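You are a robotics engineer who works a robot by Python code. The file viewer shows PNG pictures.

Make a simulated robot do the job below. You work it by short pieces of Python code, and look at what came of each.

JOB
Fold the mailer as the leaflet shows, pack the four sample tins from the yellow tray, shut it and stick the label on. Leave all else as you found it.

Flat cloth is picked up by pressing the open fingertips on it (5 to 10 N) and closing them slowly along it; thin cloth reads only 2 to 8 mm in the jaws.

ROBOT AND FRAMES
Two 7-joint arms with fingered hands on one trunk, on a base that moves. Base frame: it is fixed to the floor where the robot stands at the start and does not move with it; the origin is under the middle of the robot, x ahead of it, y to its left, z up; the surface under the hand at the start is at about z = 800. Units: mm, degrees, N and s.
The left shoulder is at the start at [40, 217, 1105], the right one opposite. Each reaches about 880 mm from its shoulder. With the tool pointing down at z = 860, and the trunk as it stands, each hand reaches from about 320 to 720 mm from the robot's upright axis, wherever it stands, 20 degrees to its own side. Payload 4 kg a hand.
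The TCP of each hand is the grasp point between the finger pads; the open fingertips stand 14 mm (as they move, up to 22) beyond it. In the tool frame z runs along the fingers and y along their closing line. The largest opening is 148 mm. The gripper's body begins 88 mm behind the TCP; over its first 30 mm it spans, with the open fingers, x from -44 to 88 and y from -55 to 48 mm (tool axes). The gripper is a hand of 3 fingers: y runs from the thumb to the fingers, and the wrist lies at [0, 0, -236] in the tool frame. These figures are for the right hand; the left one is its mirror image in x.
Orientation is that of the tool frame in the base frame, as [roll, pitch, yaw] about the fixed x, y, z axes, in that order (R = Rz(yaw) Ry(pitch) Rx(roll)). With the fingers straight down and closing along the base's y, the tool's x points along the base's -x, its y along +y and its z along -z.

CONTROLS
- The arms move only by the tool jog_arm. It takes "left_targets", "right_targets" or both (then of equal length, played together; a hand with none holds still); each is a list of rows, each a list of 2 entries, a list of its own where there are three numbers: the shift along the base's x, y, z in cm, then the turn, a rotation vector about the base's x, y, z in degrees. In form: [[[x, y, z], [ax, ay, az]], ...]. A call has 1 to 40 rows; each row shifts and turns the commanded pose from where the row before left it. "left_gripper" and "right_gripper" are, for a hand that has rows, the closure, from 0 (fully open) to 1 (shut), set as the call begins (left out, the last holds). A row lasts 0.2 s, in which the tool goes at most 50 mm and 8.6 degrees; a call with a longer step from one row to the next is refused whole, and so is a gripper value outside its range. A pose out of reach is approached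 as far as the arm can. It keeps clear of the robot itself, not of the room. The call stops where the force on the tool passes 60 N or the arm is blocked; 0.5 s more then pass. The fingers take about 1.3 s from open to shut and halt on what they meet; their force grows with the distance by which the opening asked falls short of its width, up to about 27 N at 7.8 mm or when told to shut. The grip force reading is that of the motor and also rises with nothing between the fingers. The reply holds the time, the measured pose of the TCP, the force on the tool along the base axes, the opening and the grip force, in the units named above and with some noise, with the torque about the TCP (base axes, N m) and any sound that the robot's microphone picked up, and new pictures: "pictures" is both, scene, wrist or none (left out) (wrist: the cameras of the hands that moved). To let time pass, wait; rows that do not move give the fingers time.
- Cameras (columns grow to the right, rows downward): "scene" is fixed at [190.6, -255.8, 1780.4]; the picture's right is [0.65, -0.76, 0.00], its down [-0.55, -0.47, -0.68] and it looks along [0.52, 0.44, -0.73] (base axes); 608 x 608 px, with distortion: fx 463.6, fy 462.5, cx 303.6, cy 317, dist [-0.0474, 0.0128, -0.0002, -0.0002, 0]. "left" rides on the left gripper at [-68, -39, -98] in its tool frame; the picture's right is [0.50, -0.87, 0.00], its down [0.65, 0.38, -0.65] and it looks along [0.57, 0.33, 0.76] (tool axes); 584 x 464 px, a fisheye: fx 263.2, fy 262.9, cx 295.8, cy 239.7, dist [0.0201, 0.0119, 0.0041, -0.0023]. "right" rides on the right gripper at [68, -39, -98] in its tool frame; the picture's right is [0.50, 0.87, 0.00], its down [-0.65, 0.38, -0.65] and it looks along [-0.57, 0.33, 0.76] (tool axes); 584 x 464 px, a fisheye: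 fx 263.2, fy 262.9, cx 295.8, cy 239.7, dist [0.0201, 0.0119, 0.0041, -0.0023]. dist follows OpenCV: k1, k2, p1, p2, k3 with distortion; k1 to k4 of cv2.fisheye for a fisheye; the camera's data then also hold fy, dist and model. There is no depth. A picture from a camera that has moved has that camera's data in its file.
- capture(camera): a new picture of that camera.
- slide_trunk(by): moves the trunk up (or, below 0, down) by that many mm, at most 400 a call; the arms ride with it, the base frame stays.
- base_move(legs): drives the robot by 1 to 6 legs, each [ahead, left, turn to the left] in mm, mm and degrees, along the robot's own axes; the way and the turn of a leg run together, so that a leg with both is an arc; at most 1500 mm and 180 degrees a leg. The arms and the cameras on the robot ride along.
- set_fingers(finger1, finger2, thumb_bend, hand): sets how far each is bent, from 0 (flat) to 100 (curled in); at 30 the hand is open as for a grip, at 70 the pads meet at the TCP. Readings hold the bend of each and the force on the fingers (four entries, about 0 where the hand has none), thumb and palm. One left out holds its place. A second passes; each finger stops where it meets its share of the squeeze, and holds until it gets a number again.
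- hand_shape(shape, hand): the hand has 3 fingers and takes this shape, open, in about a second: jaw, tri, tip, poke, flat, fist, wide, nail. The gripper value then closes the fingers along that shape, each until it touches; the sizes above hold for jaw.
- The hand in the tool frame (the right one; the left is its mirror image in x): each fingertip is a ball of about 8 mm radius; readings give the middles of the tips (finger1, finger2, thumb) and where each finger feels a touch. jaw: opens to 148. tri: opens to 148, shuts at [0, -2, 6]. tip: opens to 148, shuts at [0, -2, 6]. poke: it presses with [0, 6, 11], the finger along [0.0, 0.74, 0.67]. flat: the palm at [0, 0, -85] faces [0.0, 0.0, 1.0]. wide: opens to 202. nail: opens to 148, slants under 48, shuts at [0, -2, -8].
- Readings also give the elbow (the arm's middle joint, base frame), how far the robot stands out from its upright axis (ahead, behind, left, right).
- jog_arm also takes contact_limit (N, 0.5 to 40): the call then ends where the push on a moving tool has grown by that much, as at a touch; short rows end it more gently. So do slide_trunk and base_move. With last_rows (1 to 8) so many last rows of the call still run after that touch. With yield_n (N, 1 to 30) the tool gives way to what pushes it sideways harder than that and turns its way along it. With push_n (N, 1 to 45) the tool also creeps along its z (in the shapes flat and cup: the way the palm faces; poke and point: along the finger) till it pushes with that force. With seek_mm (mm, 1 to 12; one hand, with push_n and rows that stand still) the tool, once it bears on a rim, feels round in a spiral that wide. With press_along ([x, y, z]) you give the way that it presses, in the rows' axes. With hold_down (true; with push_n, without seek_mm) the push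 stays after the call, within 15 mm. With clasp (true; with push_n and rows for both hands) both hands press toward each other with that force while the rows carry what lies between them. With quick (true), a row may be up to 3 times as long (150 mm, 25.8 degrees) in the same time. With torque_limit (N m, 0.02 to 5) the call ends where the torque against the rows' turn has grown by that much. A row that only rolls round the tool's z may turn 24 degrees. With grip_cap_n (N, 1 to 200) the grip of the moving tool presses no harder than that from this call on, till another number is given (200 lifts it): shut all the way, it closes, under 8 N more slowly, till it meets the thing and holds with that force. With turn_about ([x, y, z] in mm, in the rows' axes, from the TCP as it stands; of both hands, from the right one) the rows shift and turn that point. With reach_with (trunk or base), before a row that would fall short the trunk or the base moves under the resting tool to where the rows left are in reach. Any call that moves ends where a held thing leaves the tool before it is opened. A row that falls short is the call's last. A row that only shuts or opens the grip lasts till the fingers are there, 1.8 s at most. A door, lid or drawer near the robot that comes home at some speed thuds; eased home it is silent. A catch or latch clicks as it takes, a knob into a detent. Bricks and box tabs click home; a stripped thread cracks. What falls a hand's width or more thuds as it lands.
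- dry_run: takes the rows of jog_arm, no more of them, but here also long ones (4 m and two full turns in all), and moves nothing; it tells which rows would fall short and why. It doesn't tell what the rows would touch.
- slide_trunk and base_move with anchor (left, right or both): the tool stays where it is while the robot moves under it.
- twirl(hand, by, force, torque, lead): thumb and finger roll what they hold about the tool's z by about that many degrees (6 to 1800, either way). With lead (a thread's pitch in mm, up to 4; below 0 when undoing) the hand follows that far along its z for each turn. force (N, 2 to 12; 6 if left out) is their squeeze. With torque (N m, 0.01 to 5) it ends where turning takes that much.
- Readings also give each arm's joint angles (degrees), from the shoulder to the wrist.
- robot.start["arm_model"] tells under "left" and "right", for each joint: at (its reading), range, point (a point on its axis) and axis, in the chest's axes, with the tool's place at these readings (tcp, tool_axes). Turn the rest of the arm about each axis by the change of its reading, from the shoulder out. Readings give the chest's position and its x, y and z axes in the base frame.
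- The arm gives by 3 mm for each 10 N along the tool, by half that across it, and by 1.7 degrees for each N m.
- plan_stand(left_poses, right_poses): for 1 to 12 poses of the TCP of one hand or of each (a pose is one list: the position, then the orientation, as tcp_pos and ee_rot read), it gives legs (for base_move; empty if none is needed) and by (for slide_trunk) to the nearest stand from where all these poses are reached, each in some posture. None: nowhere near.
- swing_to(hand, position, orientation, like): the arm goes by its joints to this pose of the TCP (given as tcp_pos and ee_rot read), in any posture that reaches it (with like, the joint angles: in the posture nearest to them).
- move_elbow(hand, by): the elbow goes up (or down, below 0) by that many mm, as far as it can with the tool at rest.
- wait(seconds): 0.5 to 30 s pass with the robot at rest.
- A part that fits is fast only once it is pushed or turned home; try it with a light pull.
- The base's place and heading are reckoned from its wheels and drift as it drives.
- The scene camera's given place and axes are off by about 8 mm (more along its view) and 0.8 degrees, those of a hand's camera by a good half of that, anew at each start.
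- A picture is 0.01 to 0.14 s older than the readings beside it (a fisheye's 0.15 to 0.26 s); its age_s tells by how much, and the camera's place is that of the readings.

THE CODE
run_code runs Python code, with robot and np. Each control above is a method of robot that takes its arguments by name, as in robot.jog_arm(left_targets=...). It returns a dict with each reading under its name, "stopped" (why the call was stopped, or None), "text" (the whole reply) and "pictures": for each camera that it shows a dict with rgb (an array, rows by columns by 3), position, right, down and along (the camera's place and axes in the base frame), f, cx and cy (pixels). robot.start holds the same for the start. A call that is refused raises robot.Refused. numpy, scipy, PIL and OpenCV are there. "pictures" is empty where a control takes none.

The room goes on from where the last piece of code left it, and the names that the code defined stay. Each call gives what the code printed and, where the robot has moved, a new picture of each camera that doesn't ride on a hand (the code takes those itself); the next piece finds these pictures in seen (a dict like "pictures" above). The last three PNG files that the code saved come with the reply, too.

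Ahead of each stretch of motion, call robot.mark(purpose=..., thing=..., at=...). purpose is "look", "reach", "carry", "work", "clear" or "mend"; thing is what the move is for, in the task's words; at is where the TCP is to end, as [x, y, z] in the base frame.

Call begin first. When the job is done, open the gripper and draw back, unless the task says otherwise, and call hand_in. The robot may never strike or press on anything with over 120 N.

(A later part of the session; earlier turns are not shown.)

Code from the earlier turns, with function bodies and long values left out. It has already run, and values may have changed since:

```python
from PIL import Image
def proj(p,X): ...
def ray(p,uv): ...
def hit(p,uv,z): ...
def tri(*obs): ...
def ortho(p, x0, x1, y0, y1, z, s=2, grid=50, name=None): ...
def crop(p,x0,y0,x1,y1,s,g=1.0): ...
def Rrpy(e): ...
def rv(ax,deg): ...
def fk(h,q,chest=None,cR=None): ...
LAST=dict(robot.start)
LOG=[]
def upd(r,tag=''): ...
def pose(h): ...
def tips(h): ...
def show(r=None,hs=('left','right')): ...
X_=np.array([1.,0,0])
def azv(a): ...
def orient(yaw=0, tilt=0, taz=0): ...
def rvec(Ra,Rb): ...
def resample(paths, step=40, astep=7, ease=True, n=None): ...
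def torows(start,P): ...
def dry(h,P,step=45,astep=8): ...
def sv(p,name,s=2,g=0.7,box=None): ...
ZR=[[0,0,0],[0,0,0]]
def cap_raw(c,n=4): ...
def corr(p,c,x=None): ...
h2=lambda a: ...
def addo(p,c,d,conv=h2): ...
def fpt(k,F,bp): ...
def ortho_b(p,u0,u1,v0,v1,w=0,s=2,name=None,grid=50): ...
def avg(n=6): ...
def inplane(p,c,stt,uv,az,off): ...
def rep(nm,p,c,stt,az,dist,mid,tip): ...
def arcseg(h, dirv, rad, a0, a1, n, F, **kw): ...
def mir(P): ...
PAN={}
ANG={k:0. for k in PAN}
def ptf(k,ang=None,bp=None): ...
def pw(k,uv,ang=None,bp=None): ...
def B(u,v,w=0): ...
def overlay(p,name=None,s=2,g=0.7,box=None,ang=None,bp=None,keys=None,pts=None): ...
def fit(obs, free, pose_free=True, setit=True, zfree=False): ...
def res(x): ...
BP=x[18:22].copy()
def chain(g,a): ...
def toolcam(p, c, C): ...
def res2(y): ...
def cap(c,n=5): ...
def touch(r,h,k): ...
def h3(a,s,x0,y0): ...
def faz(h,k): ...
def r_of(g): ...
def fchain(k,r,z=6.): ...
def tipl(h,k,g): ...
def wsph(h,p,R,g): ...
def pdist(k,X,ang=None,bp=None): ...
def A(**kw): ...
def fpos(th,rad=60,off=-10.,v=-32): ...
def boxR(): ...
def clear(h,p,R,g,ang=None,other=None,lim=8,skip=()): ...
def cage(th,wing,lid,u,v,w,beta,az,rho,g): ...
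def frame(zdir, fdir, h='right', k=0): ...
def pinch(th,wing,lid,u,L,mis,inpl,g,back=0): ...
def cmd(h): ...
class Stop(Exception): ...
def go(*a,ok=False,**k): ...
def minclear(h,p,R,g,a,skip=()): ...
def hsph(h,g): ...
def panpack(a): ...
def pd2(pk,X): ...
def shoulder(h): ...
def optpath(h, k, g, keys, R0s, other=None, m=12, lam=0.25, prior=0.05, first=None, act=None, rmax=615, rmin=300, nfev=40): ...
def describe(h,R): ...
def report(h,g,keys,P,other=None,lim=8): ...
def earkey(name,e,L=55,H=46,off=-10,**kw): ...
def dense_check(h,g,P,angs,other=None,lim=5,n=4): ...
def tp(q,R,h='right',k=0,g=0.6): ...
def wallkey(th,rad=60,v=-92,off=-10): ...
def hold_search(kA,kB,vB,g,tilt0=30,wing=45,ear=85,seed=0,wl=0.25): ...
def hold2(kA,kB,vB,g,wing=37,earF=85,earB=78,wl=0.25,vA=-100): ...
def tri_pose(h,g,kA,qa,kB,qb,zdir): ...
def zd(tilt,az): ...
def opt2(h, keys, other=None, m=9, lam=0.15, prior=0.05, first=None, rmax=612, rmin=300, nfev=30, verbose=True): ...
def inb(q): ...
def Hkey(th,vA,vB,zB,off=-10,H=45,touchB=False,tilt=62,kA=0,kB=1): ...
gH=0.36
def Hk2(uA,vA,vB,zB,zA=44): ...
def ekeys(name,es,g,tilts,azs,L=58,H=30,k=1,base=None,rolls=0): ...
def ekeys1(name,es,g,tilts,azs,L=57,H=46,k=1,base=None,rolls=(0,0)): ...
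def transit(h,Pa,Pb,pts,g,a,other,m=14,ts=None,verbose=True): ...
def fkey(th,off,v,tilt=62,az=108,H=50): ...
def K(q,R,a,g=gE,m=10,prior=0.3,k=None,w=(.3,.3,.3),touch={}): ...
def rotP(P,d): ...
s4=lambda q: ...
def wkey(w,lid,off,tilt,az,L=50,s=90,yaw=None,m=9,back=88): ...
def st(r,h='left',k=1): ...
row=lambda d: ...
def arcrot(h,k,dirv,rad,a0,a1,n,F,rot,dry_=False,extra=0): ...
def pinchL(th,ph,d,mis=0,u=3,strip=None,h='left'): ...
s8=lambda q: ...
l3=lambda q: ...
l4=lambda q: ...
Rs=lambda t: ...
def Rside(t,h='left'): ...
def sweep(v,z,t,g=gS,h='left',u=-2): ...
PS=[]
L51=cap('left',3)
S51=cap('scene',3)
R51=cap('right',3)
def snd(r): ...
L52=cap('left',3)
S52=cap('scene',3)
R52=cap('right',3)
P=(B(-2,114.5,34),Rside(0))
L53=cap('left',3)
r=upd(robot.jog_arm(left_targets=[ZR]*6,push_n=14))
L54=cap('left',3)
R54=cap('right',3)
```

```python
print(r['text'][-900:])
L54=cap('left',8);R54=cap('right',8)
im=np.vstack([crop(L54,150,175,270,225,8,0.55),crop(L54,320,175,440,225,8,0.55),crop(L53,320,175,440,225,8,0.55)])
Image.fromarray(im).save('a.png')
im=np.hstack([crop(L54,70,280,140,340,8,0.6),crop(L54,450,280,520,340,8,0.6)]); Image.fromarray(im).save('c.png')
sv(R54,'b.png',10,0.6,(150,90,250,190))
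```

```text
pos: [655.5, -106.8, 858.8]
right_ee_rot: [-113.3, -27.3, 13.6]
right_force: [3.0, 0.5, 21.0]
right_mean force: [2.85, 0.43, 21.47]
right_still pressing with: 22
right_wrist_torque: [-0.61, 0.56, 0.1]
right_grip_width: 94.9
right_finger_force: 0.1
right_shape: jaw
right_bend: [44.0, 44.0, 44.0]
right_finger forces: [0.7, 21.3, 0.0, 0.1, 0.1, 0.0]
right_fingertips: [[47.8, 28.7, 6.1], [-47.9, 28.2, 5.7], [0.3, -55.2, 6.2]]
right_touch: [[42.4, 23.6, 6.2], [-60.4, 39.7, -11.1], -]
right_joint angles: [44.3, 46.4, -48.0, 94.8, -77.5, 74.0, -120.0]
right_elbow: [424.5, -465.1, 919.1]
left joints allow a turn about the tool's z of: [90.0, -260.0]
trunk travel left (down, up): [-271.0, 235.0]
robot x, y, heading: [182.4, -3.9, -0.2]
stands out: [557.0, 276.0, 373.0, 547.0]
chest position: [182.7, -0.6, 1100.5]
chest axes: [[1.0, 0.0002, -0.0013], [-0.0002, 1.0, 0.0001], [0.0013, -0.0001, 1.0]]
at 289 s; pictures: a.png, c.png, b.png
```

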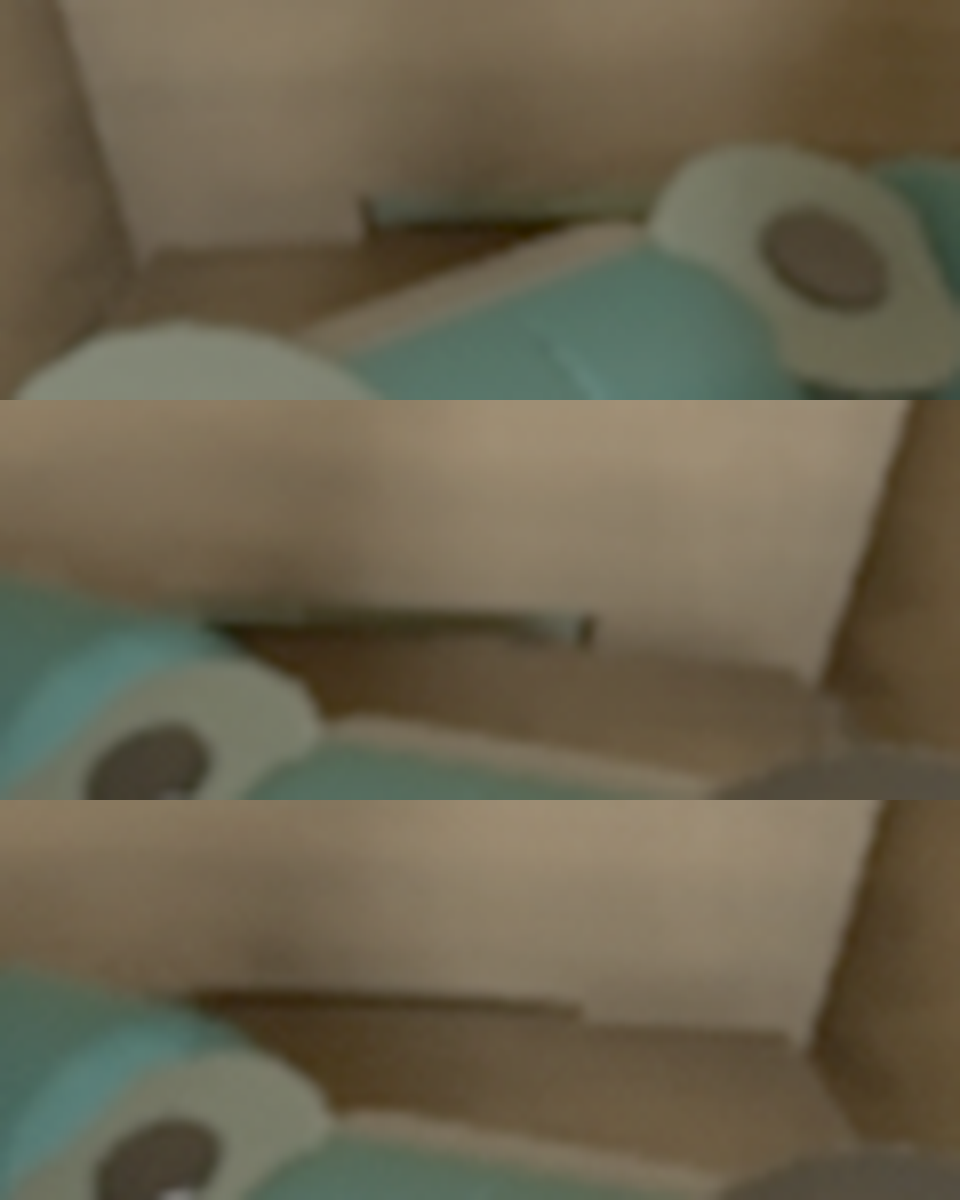

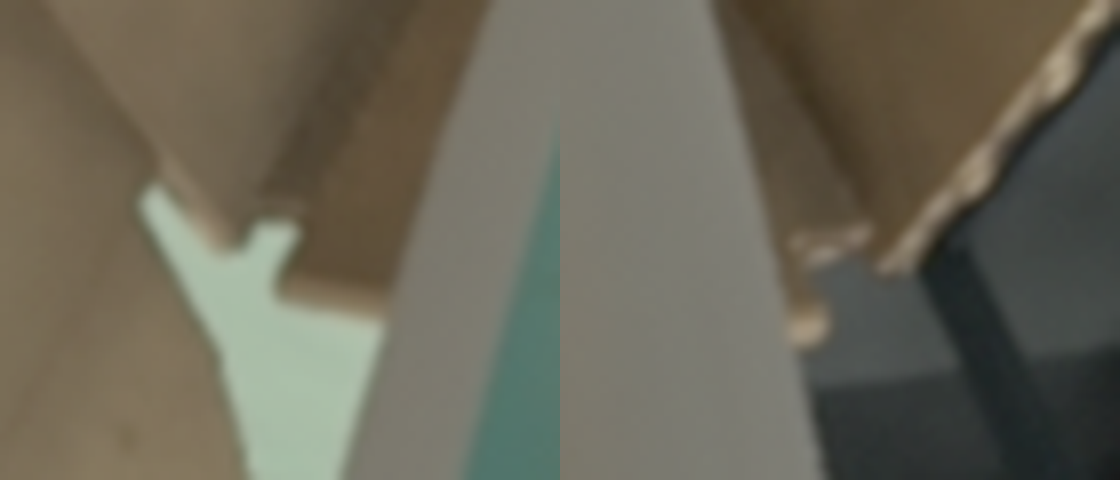

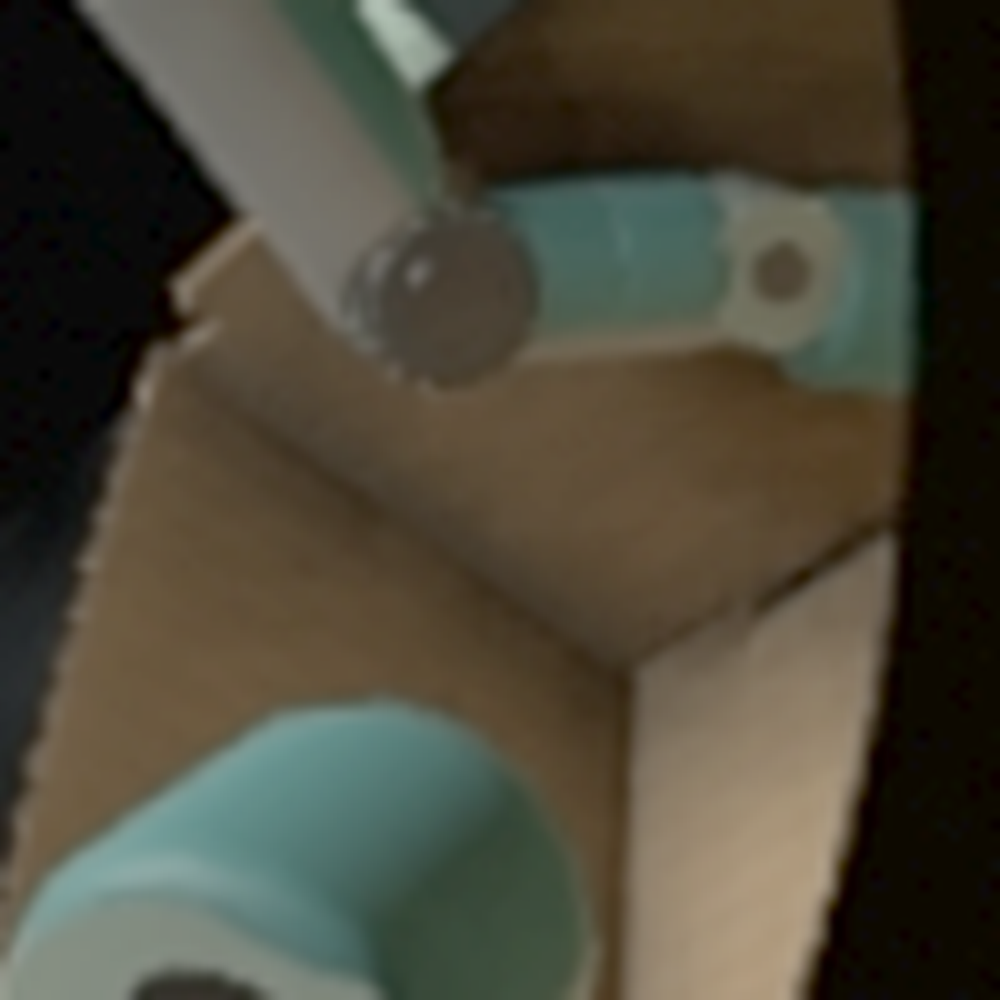

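```python
r10=lambda q:h3(q,10,150,90)
for n,a,b in(('top front corner',h3((268,335),8,450,280),r10((178,288))),('front wall top corner',h3((330,268),8,450,280),r10((158,352))),('foot front corner',h3((800,270),8,320,175),r10((650,658))),('slot end',h3((595,217),8,320,175),r10((745,632)))):
    X,e=tri((L54,a),(R54,b)); print(n,inb(X).round(1),np.round(e,1))
for n,q in(('slot near edge',h3((595,217),8,320,175)),('tab end',h3((500,232),8,320,175)),('foot',h3((700,258),8,320,175))):
    print(n,[inb(hit(L54,q,802+z)).round(1) for z in(0,3,6)])
S,N=hsph('left',[0.95,0.9,0.93]); N=np.array(N); e=azv(30)
print([(str(n),round(float(s[:3]@e),1),round(s[2],1),round(s[3],1)) for s,n in zip(S,N) if n[:2]=='f1']); print(LAST['left_fingertips'])
```

```text
top front corner [-73.1 115.3  81.2] [1.5 1.5]
front wall top corner [-82.8 119.1  75.9] [1.7 1.7]
foot front corner [-68.1 112.2  10.5] [0.7 0.7]
slot end [-54.9 110.4   7.1] [2. 2.]
slot near edge [array([-56.1, 115.4,   0. ]), array([-54.7, 113.5,   3. ]), array([-53.4, 111.6,   6. ])]
tab end [array([-49.2, 117. ,   0. ]), array([-48., 115.,   3.]), array([-46.8, 113.1,   6. ])]
foot [array([-65.2, 118.5,   0. ]), array([-63.6, 116.6,   3. ]), array([-62. , 114.6,   6. ])]
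[('f1p', 37.0, np.float64(-91.0), np.float64(12.0)), ('f1p', 38.3, np.float64(-82.6), np.float64(11.8)), ('f1p', 39.5, np.float64(-74.2), np.float64(11.5)), ('f1p', 40.8, np.float64(-65.8), np.float64(11.2)), ('f1p', 42.0, np.float64(-57.5), np.float64(11.0)), ('f1p', 43.3, np.float64(-49.1), np.float64(10.8)), ('f1p', 44.6, np.float64(-40.7), np.float64(10.5)), ('f1m', 41.8, np.float64(-32.5), np.float64(10.1)), ('f1m', 39.0, np.float64(-24.3), np.float64(9.8)), ('f1m', 36.3, np.float64(-16.2), np.float64(9.4)), ('f1m', 33.5, np.float64(-8.0), np.float64(9.0)), ('f1d', 29.0, np.float64(-4.5), np.float64(8.8)), ('f1d', 24.5, np.float64(-1.0), np.float64(8.5)), ('f1d', 19.9, np.float64(2.5), np.float64(8.2)), ('f1T', 15.4, np.float64(6.0), np.float64(8.0))]
[[-5.0, -1.3, -1.3], [11.9, 7.7, 0.5], [-0.2, -10.0, 1.6]]
at 289 s; pictures: none, as the robot has not moved
```

```python
BP[1]+=2.0
RH=('right',)+pose('right')+(gH,)
T=tips('left'); mid_=(T[1]+(T[0]+T[2])/2)/2; pl,Rl=pose('left'); ax=boxR()@X_
for d in(20,30,38):
    Q=rv(ax,d); print(d,clear('left',mid_+Q@(pl-mid_),Q@Rl,0.95,ANG,RH,14))
print(dry('left',[(mid_+rv(ax,d)@(pl-mid_),rv(ax,d)@Rl) for d in(20,38)]))
def roll(h,deg,n,F,extra=2):
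    T=tips(h); m=(T[1]+(T[0]+T[2])/2)/2; w=boxR()@X_*deg/n
    r=upd(robot.jog_arm(**{h+'_targets':[[[0,0,0],w.round(3).tolist()]]*n+[ZR]*extra},turn_about=(m-pose(h)[0]).round(1).tolist(),push_n=F,press_along=[0,0,-1])); snd(r); show(r,(h,)); print([inb(t).round(1).tolist() for t in tips(h)]); return r
r=roll('left',22,7,12)
L55=cap('left',6);R55=cap('right',6)
overlay(L55,'c.png',2,g=0.55);sv(R55,'b.png',10,0.6,(150,90,250,190))
```

```text
20 ['base/f2T 12', 'earFL/f1T -1', 'earBL/f0T 0', 'outL/f1T -4', 'stripL/f1p 4', 'inL/f0T -6']
30 ['base/f2T 11', 'earFL/f2T -1', 'earBL/f0T -1', 'outL/f1T -4', 'stripL/f1p -3', 'inL/f0T -7', 'table/f2T 13', 'HAND cam/f2T 27']
38 ['base/f2T 10', 'earFL/f2T -3', 'earBL/f0T -3', 'outL/f1m -9', 'stripL/f1m -7', 'inL/f0T -9', 'table/f2T 12', 'HAND cam/f2T 30']
every row is in reach
left fingertips at the last pose, as now bent (base frame): [[615.0, 82.0, 821.0], [614.0, 98.0, 831.0], [605.0, 83.0, 819.0]]
stopped: None | clock 290.8
left p [613.8, 80.9, 829.6] rot [168.8, -18.6, 124.1] F [-1.9, -1.8, 11.4] T [-0.15, 0.08, 0.12] w 21.2 gf 21.8 ff [0.0, 18.0, 0.1, 0.1, 0.1, 0.1]
   tips [[616.0, 75.3, 829.3], [614.2, 98.9, 832.2], [606.3, 76.5, 826.0]] q [115.9, -0.4, -135.0, 102.2, -89.7, 77.4, -86.8] bend [74.0, 66.0, 66.0]
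   > left_mean force: [-1.56, -0.73, 10.46]
   > left_touch: [-, [11.4, 5.3, 2.2], -]
   > right_mean force: [2.99, 0.64, 21.09]
   > right_still pressing with: 22
   > right_touch: [[41.8, 23.5, 6.2], [-60.1, 38.4, -12.0], -]
   > left joints allow a turn about the tool's z of: [80.0, -260.0]
[[-0.1, 102.7, 27.3], [-0.8, 126.2, 30.2], [-9.7, 104.2, 24.0]]
at 291 s; pictures: scene, c.png, b.png
```

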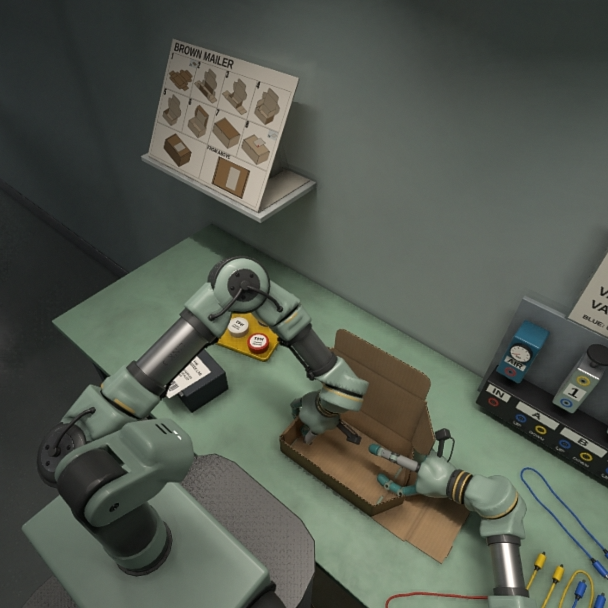

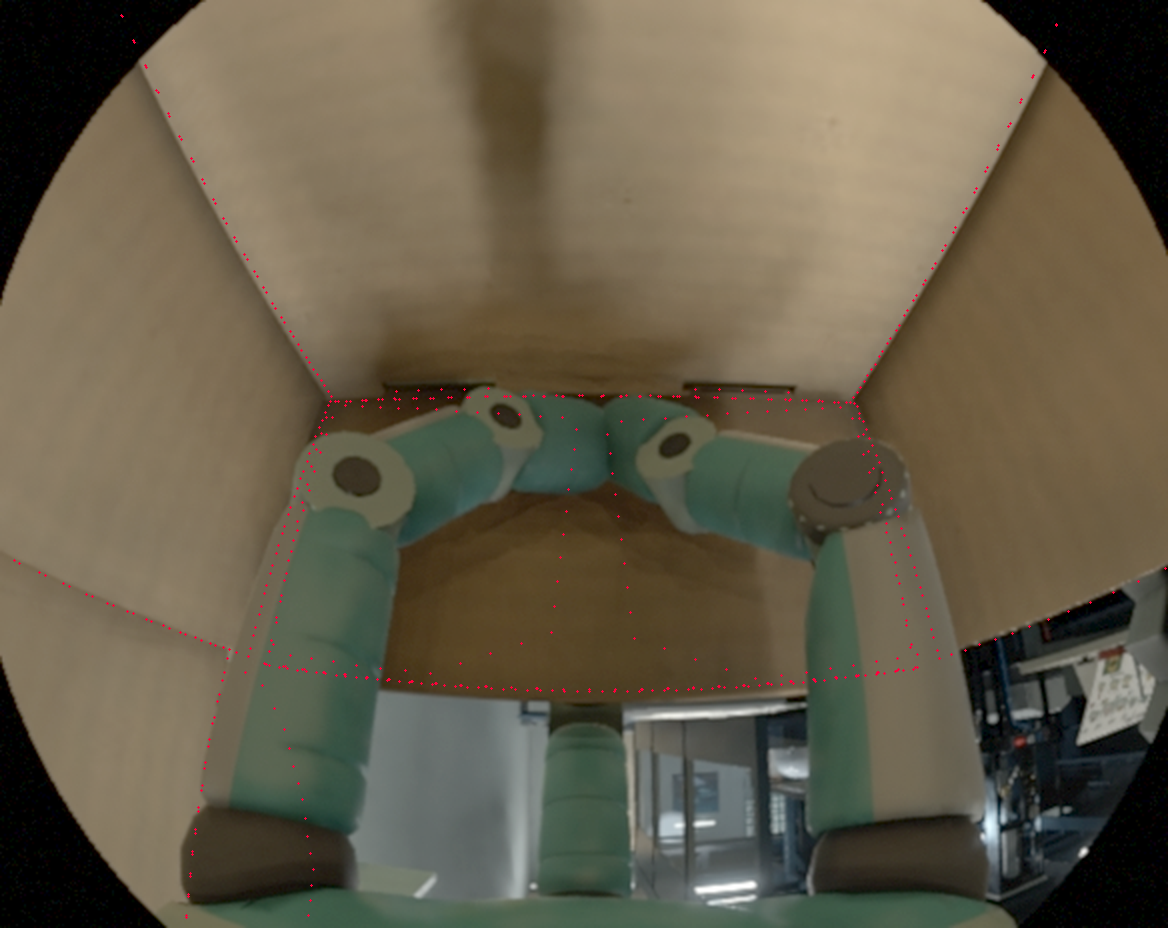

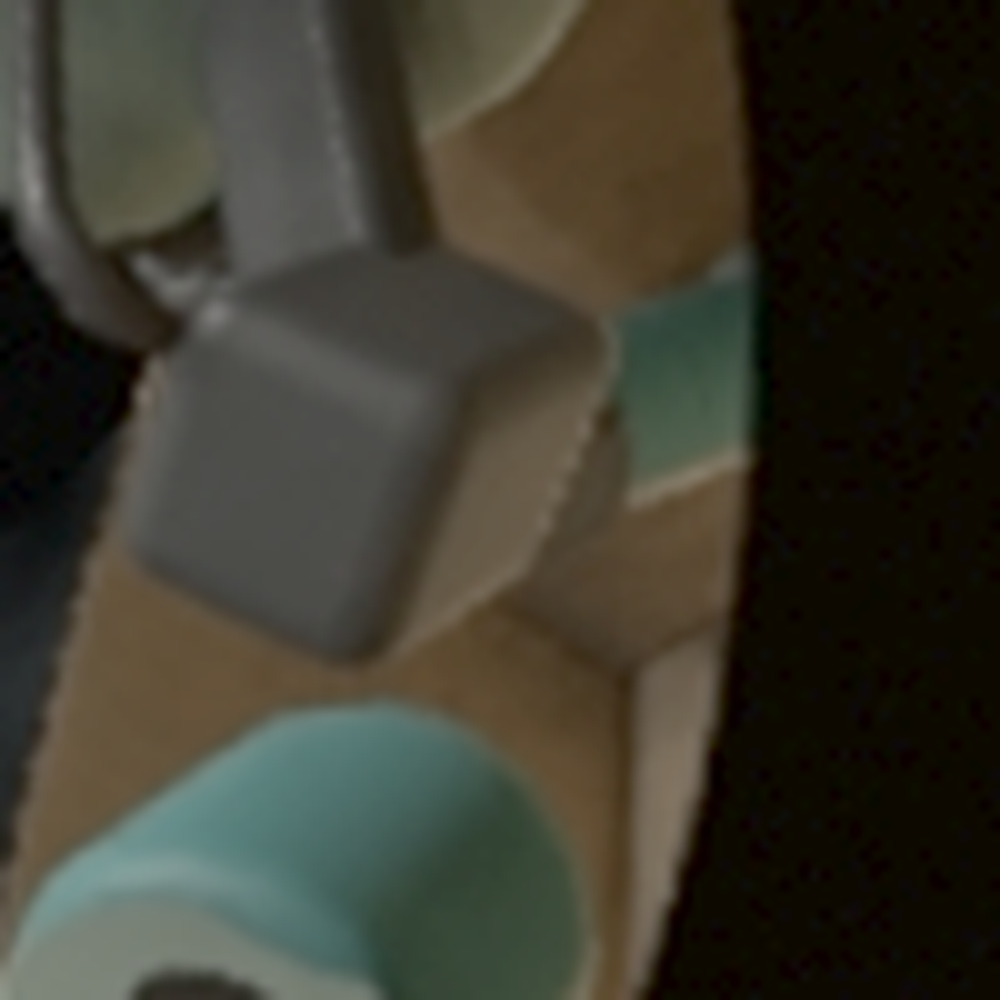

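```python
ps=cap('scene'); pl=cap('left'); pr=cap('right')
sv(ps,'a.png',4,0.8,(200,260,440,480)); sv(pl,'b.png',2,0.7); sv(pr,'c.png',2,0.7)
show(); print(ANG,BP)
print([inb(t).round(1).tolist() for t in tips('left')],[inb(t).round(1).tolist() for t in tips('right')])
print(LOG[-1][1]['text'])
```

```text
left p [613.8, 80.9, 829.6] rot [168.8, -18.6, 124.1] F [-1.9, -1.8, 11.4] T [-0.15, 0.08, 0.12] w 21.2 gf 21.8 ff [0.0, 18.0, 0.1, 0.1, 0.1, 0.1]
   tips [[616.0, 75.3, 829.3], [614.2, 98.9, 832.2], [606.3, 76.5, 826.0]] q [115.9, -0.4, -135.0, 102.2, -89.7, 77.4, -86.8] bend [74.0, 66.0, 66.0]
right p [655.5, -107.1, 858.6] rot [-113.2, -27.2, 13.6] F [3.9, 0.2, 21.0] T [-0.55, 0.57, 0.04] w 94.9 gf 0.0 ff [0.8, 21.2, 0.0, 0.0, 0.0, 0.1]
   tips [[710.9, -99.5, 854.8], [628.0, -119.8, 811.7], [627.8, -85.6, 901.7]] q [44.3, 46.4, -48.0, 94.9, -77.5, 73.9, -119.8] bend [44.0, 44.0, 44.0]
{'base': 0.0, 'front': np.float64(84.02626039539514), 'back': np.float64(85.08997109183788), 'lid': 0, 'tuck': 0.0, 'earFL': 90, 'earBL': 90, 'outL': 90, 'stripL': 88, 'inL': 92, 'wingL': np.float64(-1.9105631834358767), 'earFR': np.float64(62.43324341414948), 'earBR': 72, 'outR': 0.0, 'stripR': 0.0, 'inR': 0.0, 'wingR': 42} [620.66 -27.2    2.56 802.  ]
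[[-0.1, 102.7, 27.3], [-0.8, 126.2, 30.2], [-9.7, 104.2, 24.0]] [[87.0, -76.3, 52.8], [3.2, -92.8, 9.7], [4.6, -58.6, 99.7]]
clock: 290.8
left_tcp_pos: [613.8, 80.9, 829.6]
left_ee_rot: [168.8, -18.6, 124.1]
left_force: [-1.9, -1.8, 11.4]
left_mean force: [-1.56, -0.73, 10.46]
left_wrist_torque: [-0.15, 0.08, 0.12]
left_grip_width: 21.2
left_finger_force: 21.8
left_shape: jaw
left_bend: [74.0, 66.0, 66.0]
left_finger forces: [0.0, 18.0, 0.1, 0.1, 0.1, 0.1]
left_fingertips: [[-5.6, -1.0, -1.8], [14.7, 9.8, 4.2], [-0.6, -9.2, 1.8]]
left_touch: [-, [11.4, 5.3, 2.2], -]
left_joint angles: [115.9, -0.4, -135.0, 102.2, -89.7, 77.4, -86.8]
left_elbow: [555.4, 193.7, 1240.9]
right_tcp_pos: [655.5, -107.1, 858.6]
right_ee_rot: [-113.2, -27.2, 13.6]
right_force: [3.9, 0.2, 21.0]
right_mean force: [2.99, 0.64, 21.09]
right_still pressing with: 22
right_wrist_torque: [-0.55, 0.57, 0.04]
right_grip_width: 94.9
right_finger_force: 0.0
right_shape: jaw
right_bend: [44.0, 44.0, 44.0]
right_finger forces: [0.8, 21.2, 0.0, 0.0, 0.0, 0.1]
right_fingertips: [[47.8, 28.7, 6.1], [-47.9, 28.2, 5.7], [0.3, -55.2, 6.2]]
right_touch: [[41.8, 23.5, 6.2], [-60.1, 38.4, -12.0], -]
right_joint angles: [44.3, 46.4, -48.0, 94.9, -77.5, 73.9, -119.8]
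right_elbow: [424.5, -465.1, 919.1]
left joints allow a turn about the tool's z of: [80.0, -260.0]
trunk travel left (down, up): [-271.0, 235.0]
robot x, y, heading: [182.4, -4.0, -0.2]
stands out: [557.0, 276.0, 282.0, 548.0]
chest position: [184.1, -0.7, 1100.5]
chest axes: [[1.0, 0.0001, -0.0018], [-0.0001, 1.0, 0.0012], [0.0018, -0.0012, 1.0]]
at 291 s; pictures: a.png, b.png, c.png
```

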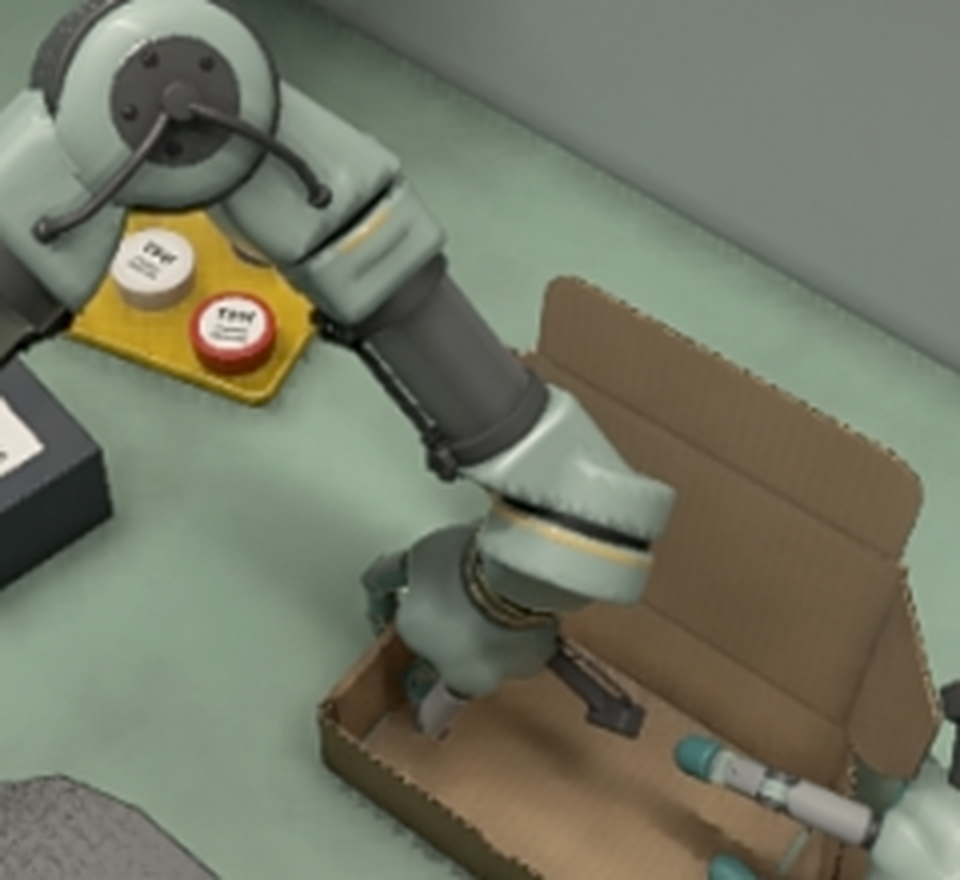

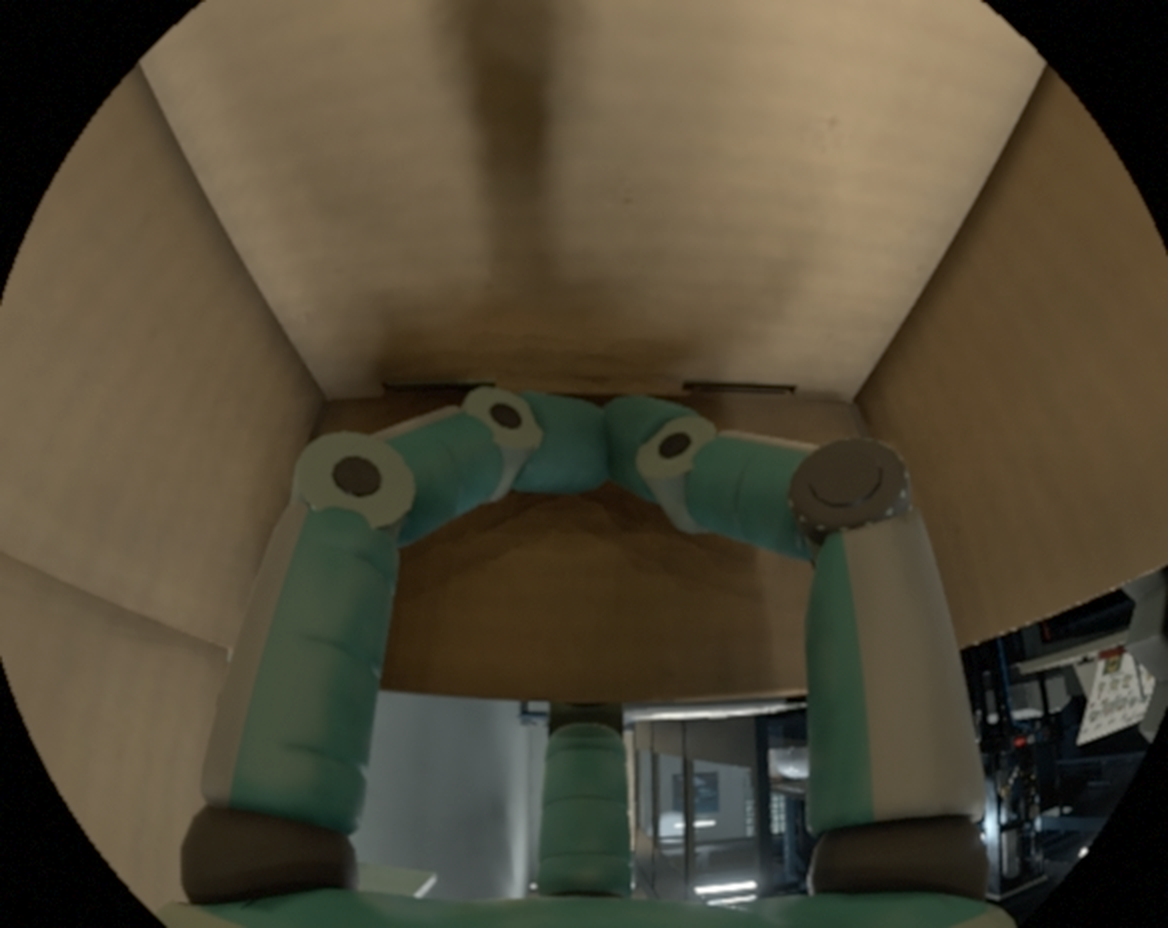

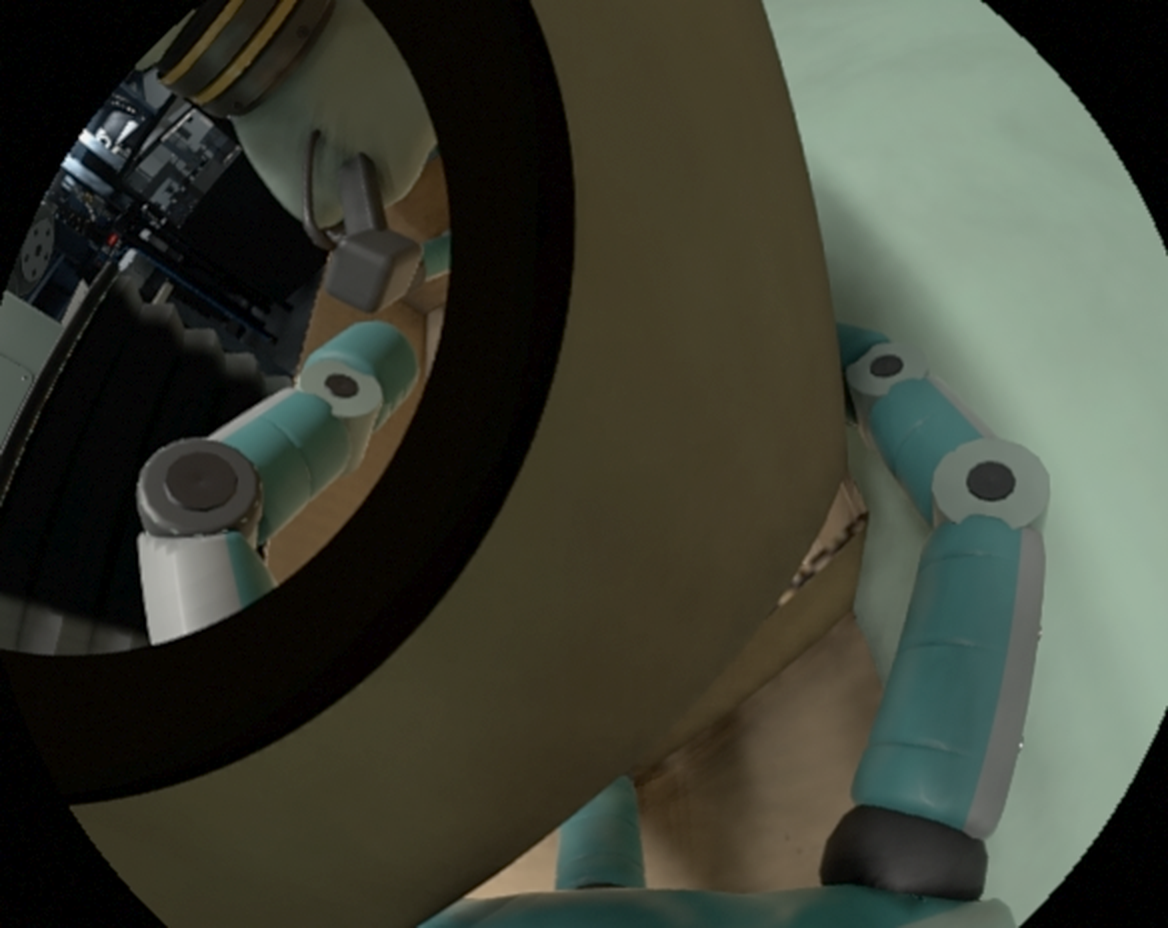

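```python
pl=cap('left',10)
sv(pl,'a.png',6,0.6,(150,170,290,230)); sv(pl,'b.png',6,0.6,(310,170,450,230))
overlay(pl,'c.png',2,0.7,keys=['inL','stripL','outL','front','back','base'])
print(PAN['inL'],PAN['stripL'],PAN['outL'])
```

```text
('stripL', (0, 203), (1, 0), [(-73.5, 203), (73.5, 203), (70.2, 275), (53, 275), (53, 277.5), (27, 277.5), (27, 275), (-27, 275), (-27, 277.5), (-53, 277.5), (-53, 275), (-70.2, 275)]) ('outL', (0, 196.5), (1, 0), [(-74, 196.5), (74, 196.5), (74, 203), (-74, 203)]) ('base', (0, 120), (1, 0), [(-77, 120), (77, 120), (77, 196.5), (-77, 196.5)])
at 291 s; pictures: a.png, b.png, c.png
```

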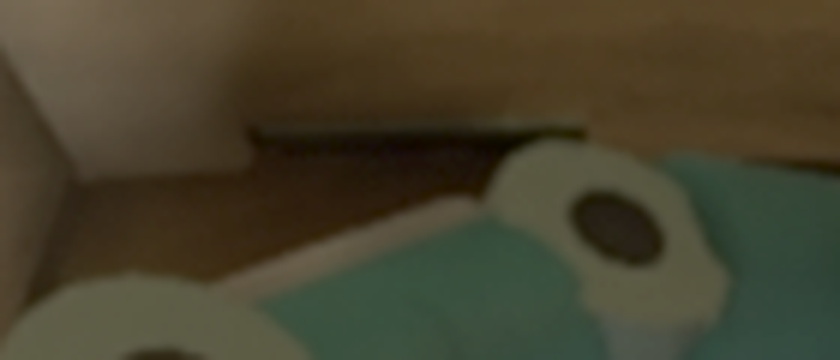

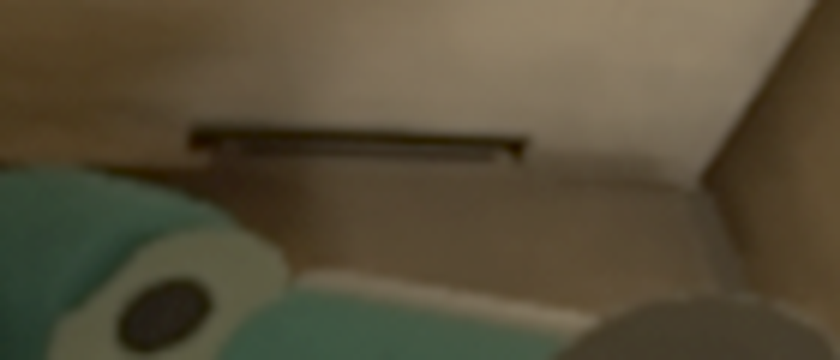

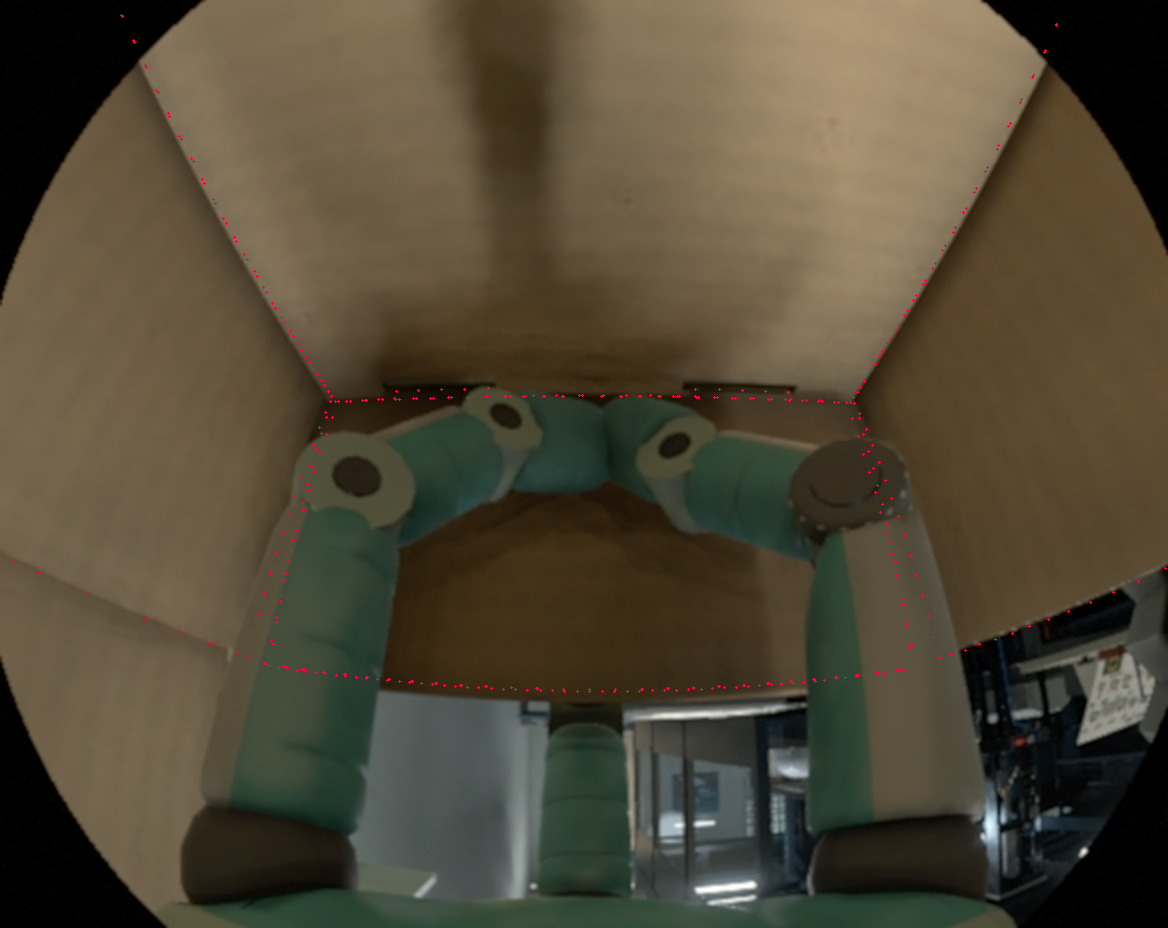

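```python
robot.mark(purpose='work',thing='left inner wall: press its top down till the tabs click',at=[613,79,828])
r=roll('left',12,6,12)
pl=cap('left',6)
sv(pl,'a.png',4,0.6,(150,160,450,240))
overlay(pl,'c.png',2,0.7,keys=['inL','stripL','outL','front','back','base'])
```

```text
stopped: None | clock 292.6
left p [613.8, 79.9, 829.3] rot [162.0, -28.4, 127.3] F [-1.8, -5.6, 12.6] T [-0.31, 0.09, 0.18] w 21.2 gf 22.0 ff [0.0, 20.7, 0.1, 0.0, 30.5, 0.0]
   tips [[616.9, 75.7, 828.9], [612.8, 98.5, 835.7], [605.9, 76.1, 825.8]] q [114.7, -9.8, -138.9, 95.0, -88.0, 86.7, -91.6] bend [74.0, 64.0, 66.0]
   > left_mean force: [-1.08, -6.1, 10.4]
   > left_touch: [-, [13.3, 8.5, 2.9], [1.0, -7.1, 6.0]]
   > right_mean force: [2.32, 1.07, 20.69]
   > right_still pressing with: 22
   > right_touch: [[41.7, 23.8, 6.4], [-59.7, 38.8, -11.3], -]
   > left joints allow a turn about the tool's z of: [80.0, -260.0]
[[0.9, 102.9, 26.9], [-2.3, 125.9, 33.7], [-10.2, 103.9, 23.8]]
at 293 s; pictures: scene, a.png, c.png
```

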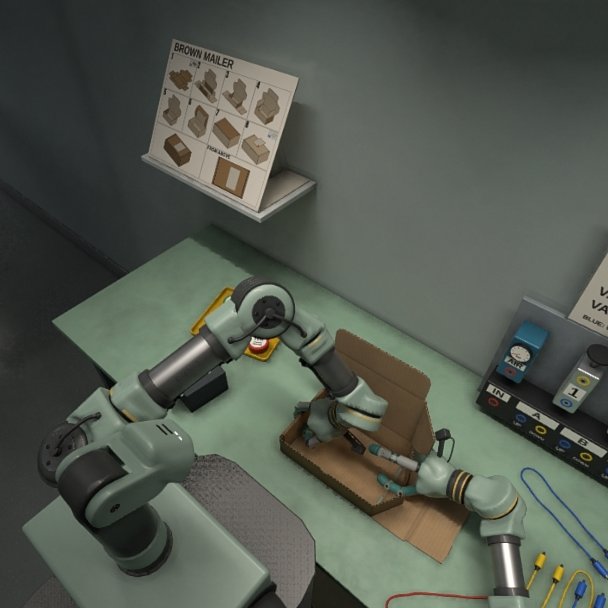

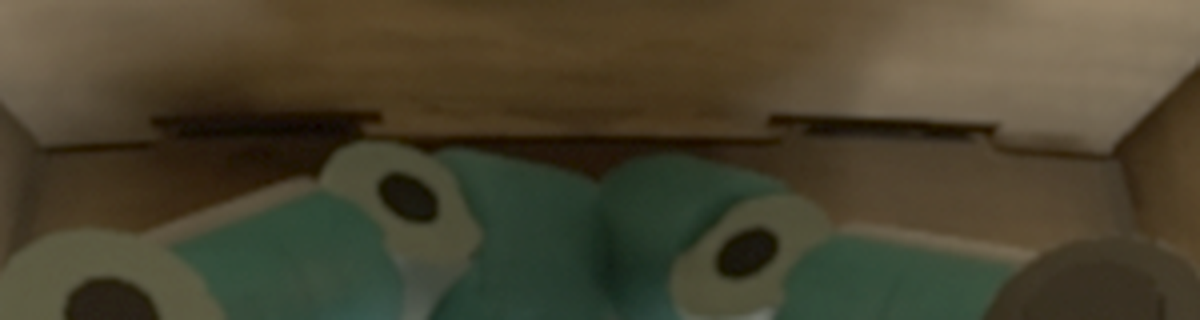

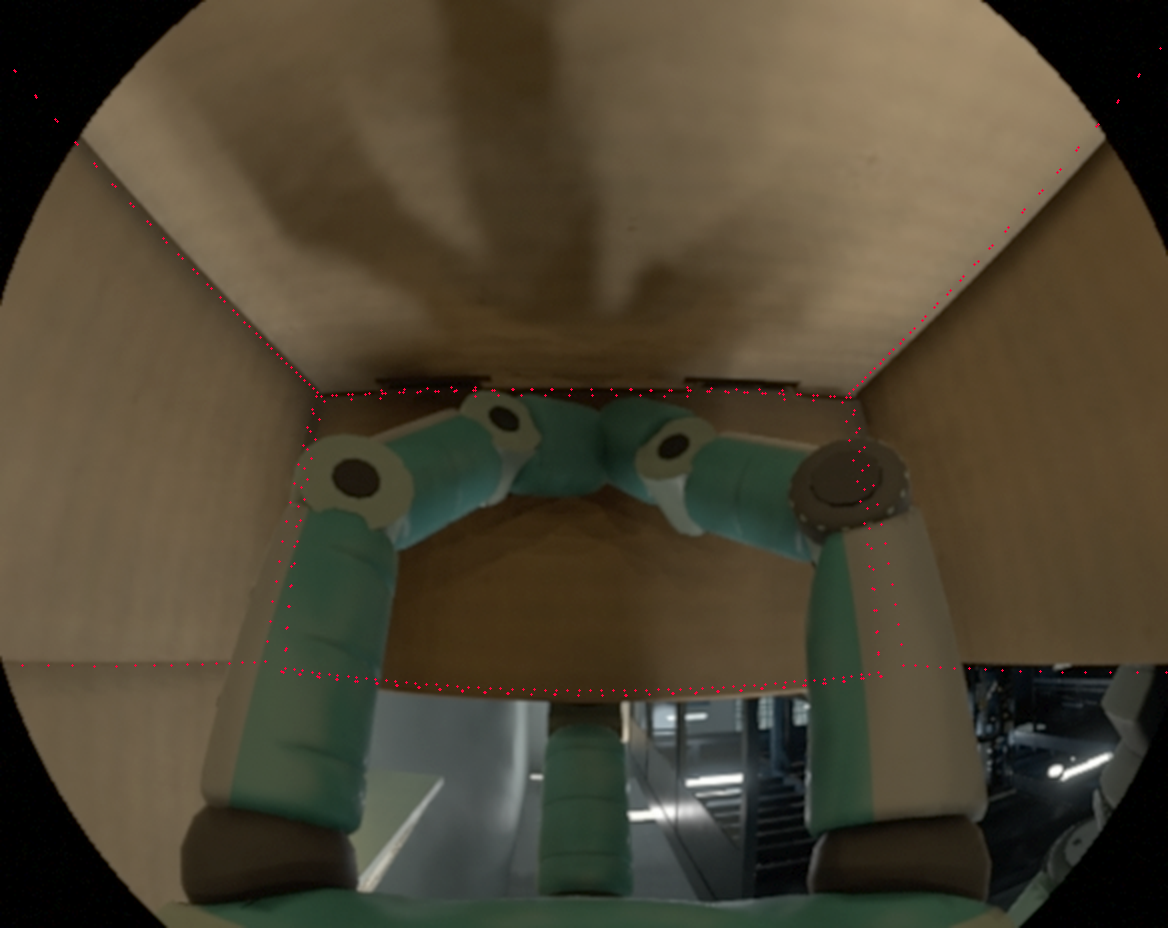

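```python
pl=cap('left',16)
sv(pl,'a.png',10,0.5,(330,175,440,215)); sv(pl,'b.png',10,0.5,(150,175,260,215))
print(inb(pl['position']))
```

```text
[-2.68 -6.37 61.32]
at 293 s; pictures: a.png, b.png
```

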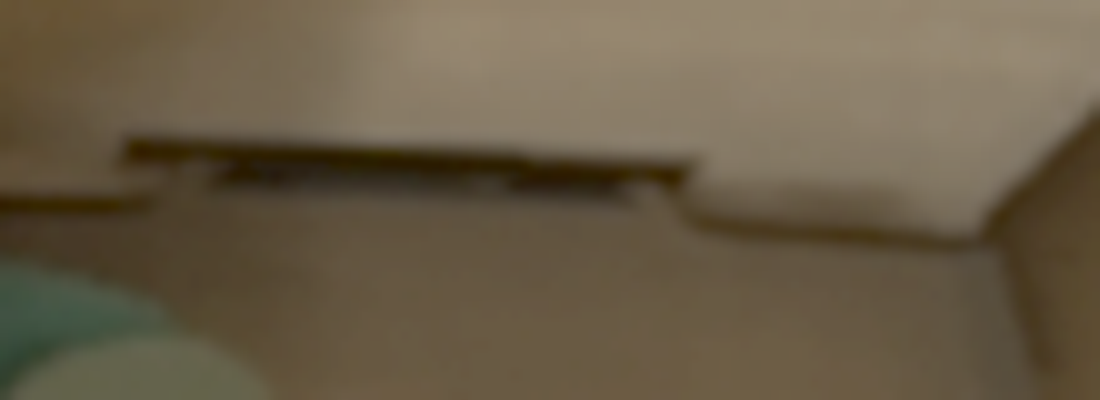

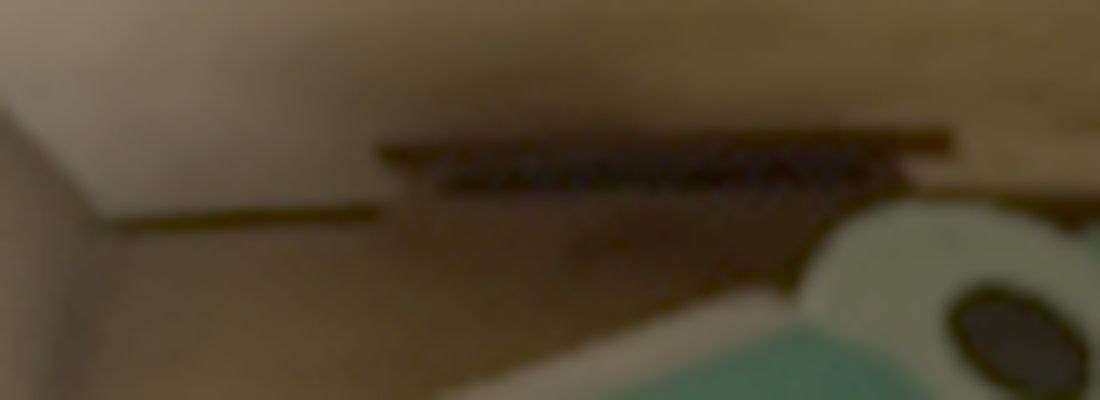

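```python
for px in [(371,189.3),(343,189),(399,190.8),(190,189.7),(244,187.8)]:
    print(px,inb(hit(pl,px,802)).round(1))
p,R=pose('left')
# top of wall ray
for px in [(292,351),(200,346),(395,347)]:
    d=boxR().T@ray(pl,px); o=inb(pl['position'])
    print(px,[ (v,(o+d*(v-o[1])/d[1]).round(1).tolist()) for v in (112,114,116)])
# tab bottom & wall bottom rays
for px in [(348,191),(395,193.3),(335,195),(415,198.5),(175,197),(192,191.8)]:
    d=boxR().T@ray(pl,px); o=inb(pl['position'])
    print(px,[ (v,(o+d*(v-o[1])/d[1]).round(1).tolist()) for v in (112,114,116)])
```

```text
(371, 189.3) [-41.8 112.3   0. ]
(343, 189) [-27. 113.   0.]
(399, 190.8) [-57.6 112.6   0. ]
(190, 189.7) [ 53.1 112.1   0. ]
(244, 187.8) [ 23.5 112.    0. ]
(292, 351) [(112, [-1.4, 112.0, 78.3]), (114, [-1.4, 114.0, 78.6]), (116, [-1.4, 116.0, 78.9])]
(200, 346) [(112, [40.7, 112.0, 78.1]), (114, [41.4, 114.0, 78.4]), (116, [42.1, 116.0, 78.7])]
(395, 347) [(112, [-48.7, 112.0, 78.5]), (114, [-49.4, 114.0, 78.8]), (116, [-50.2, 116.0, 79.1])]
(348, 191) [(112, [-29.3, 112.0, 1.6]), (114, [-29.8, 114.0, 0.6]), (116, [-30.2, 116.0, -0.4])]
(395, 193.3) [(112, [-54.8, 112.0, 1.9]), (114, [-55.7, 114.0, 0.9]), (116, [-56.6, 116.0, -0.1])]
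(335, 195) [(112, [-22.5, 112.0, 4.0]), (114, [-22.8, 114.0, 3.0]), (116, [-23.2, 116.0, 2.1])]
(415, 198.5) [(112, [-66.2, 112.0, 4.4]), (114, [-67.2, 114.0, 3.4]), (116, [-68.3, 116.0, 2.5])]
(175, 197) [(112, [61.3, 112.0, 4.0]), (114, [62.4, 114.0, 3.0]), (116, [63.5, 116.0, 2.0])]
(192, 191.8) [(112, [51.7, 112.0, 1.4]), (114, [52.6, 114.0, 0.3]), (116, [53.5, 116.0, -0.7])]
at 293 s; pictures: none, as the robot has not moved
```

```python
p,R=pose('left')
def g_from_tip(h):
    return [float((82-np.hypot(*np.array(LAST[h+'_fingertips'][k][:2]))*np.sign(np.array(LAST[h+'_fingertips'][k][:2])@azv(faz(h,k))[:2]))/74) for k in range(3)]
gs=g_from_tip('left'); print(gs)
S,N=wsph('left',p,R,tuple(np.round(gs,2)))
for s,n in zip(S,N):
    if n.startswith('f1'): print(n,inb(s[:3]).round(1),s[3])
print([ (inb(s[:3]).round(0).tolist(),s[3]) for s,n in zip(S,N) if n=='body' and inb(s[:3])[1]>70])
sv(cap('right',6),'a.png',5,0.6,(80,60,240,220))
```

```text
[1.0427384506894712, 0.8503150358992342, 0.9810738932453402]
f1p [ -1.8  88.4 123.7] 12.0
f1p [ -1.8  94.5 117.8] 11.75
f1p [ -1.8 100.6 112. ] 11.5
f1p [ -1.9 106.7 106.1] 11.25
f1p [ -1.9 112.8 100.2] 11.0
f1p [ -2.  119.   94.3] 10.75
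f1p [ -2.  125.1  88.4] 10.5
f1m [ -2. 127.  80.] 10.125
f1m [ -2.  128.9  71.6] 9.75
f1m [ -2.1 130.8  63.2] 9.375
f1m [ -2.1 132.8  54.8] 9.0
f1d [ -2.1 131.2  49.3] 8.75
f1d [ -2.1 129.7  43.8] 8.5
f1d [ -2.1 128.1  38.2] 8.25
f1T [ -2.1 126.6  32.7] 8.0
[([-17.0, 73.0, 128.0], np.float64(17.0)), ([-2.0, 76.0, 130.0], np.float64(17.0)), ([13.0, 73.0, 128.0], np.float64(17.0))]
at 293 s; pictures: a.png
```

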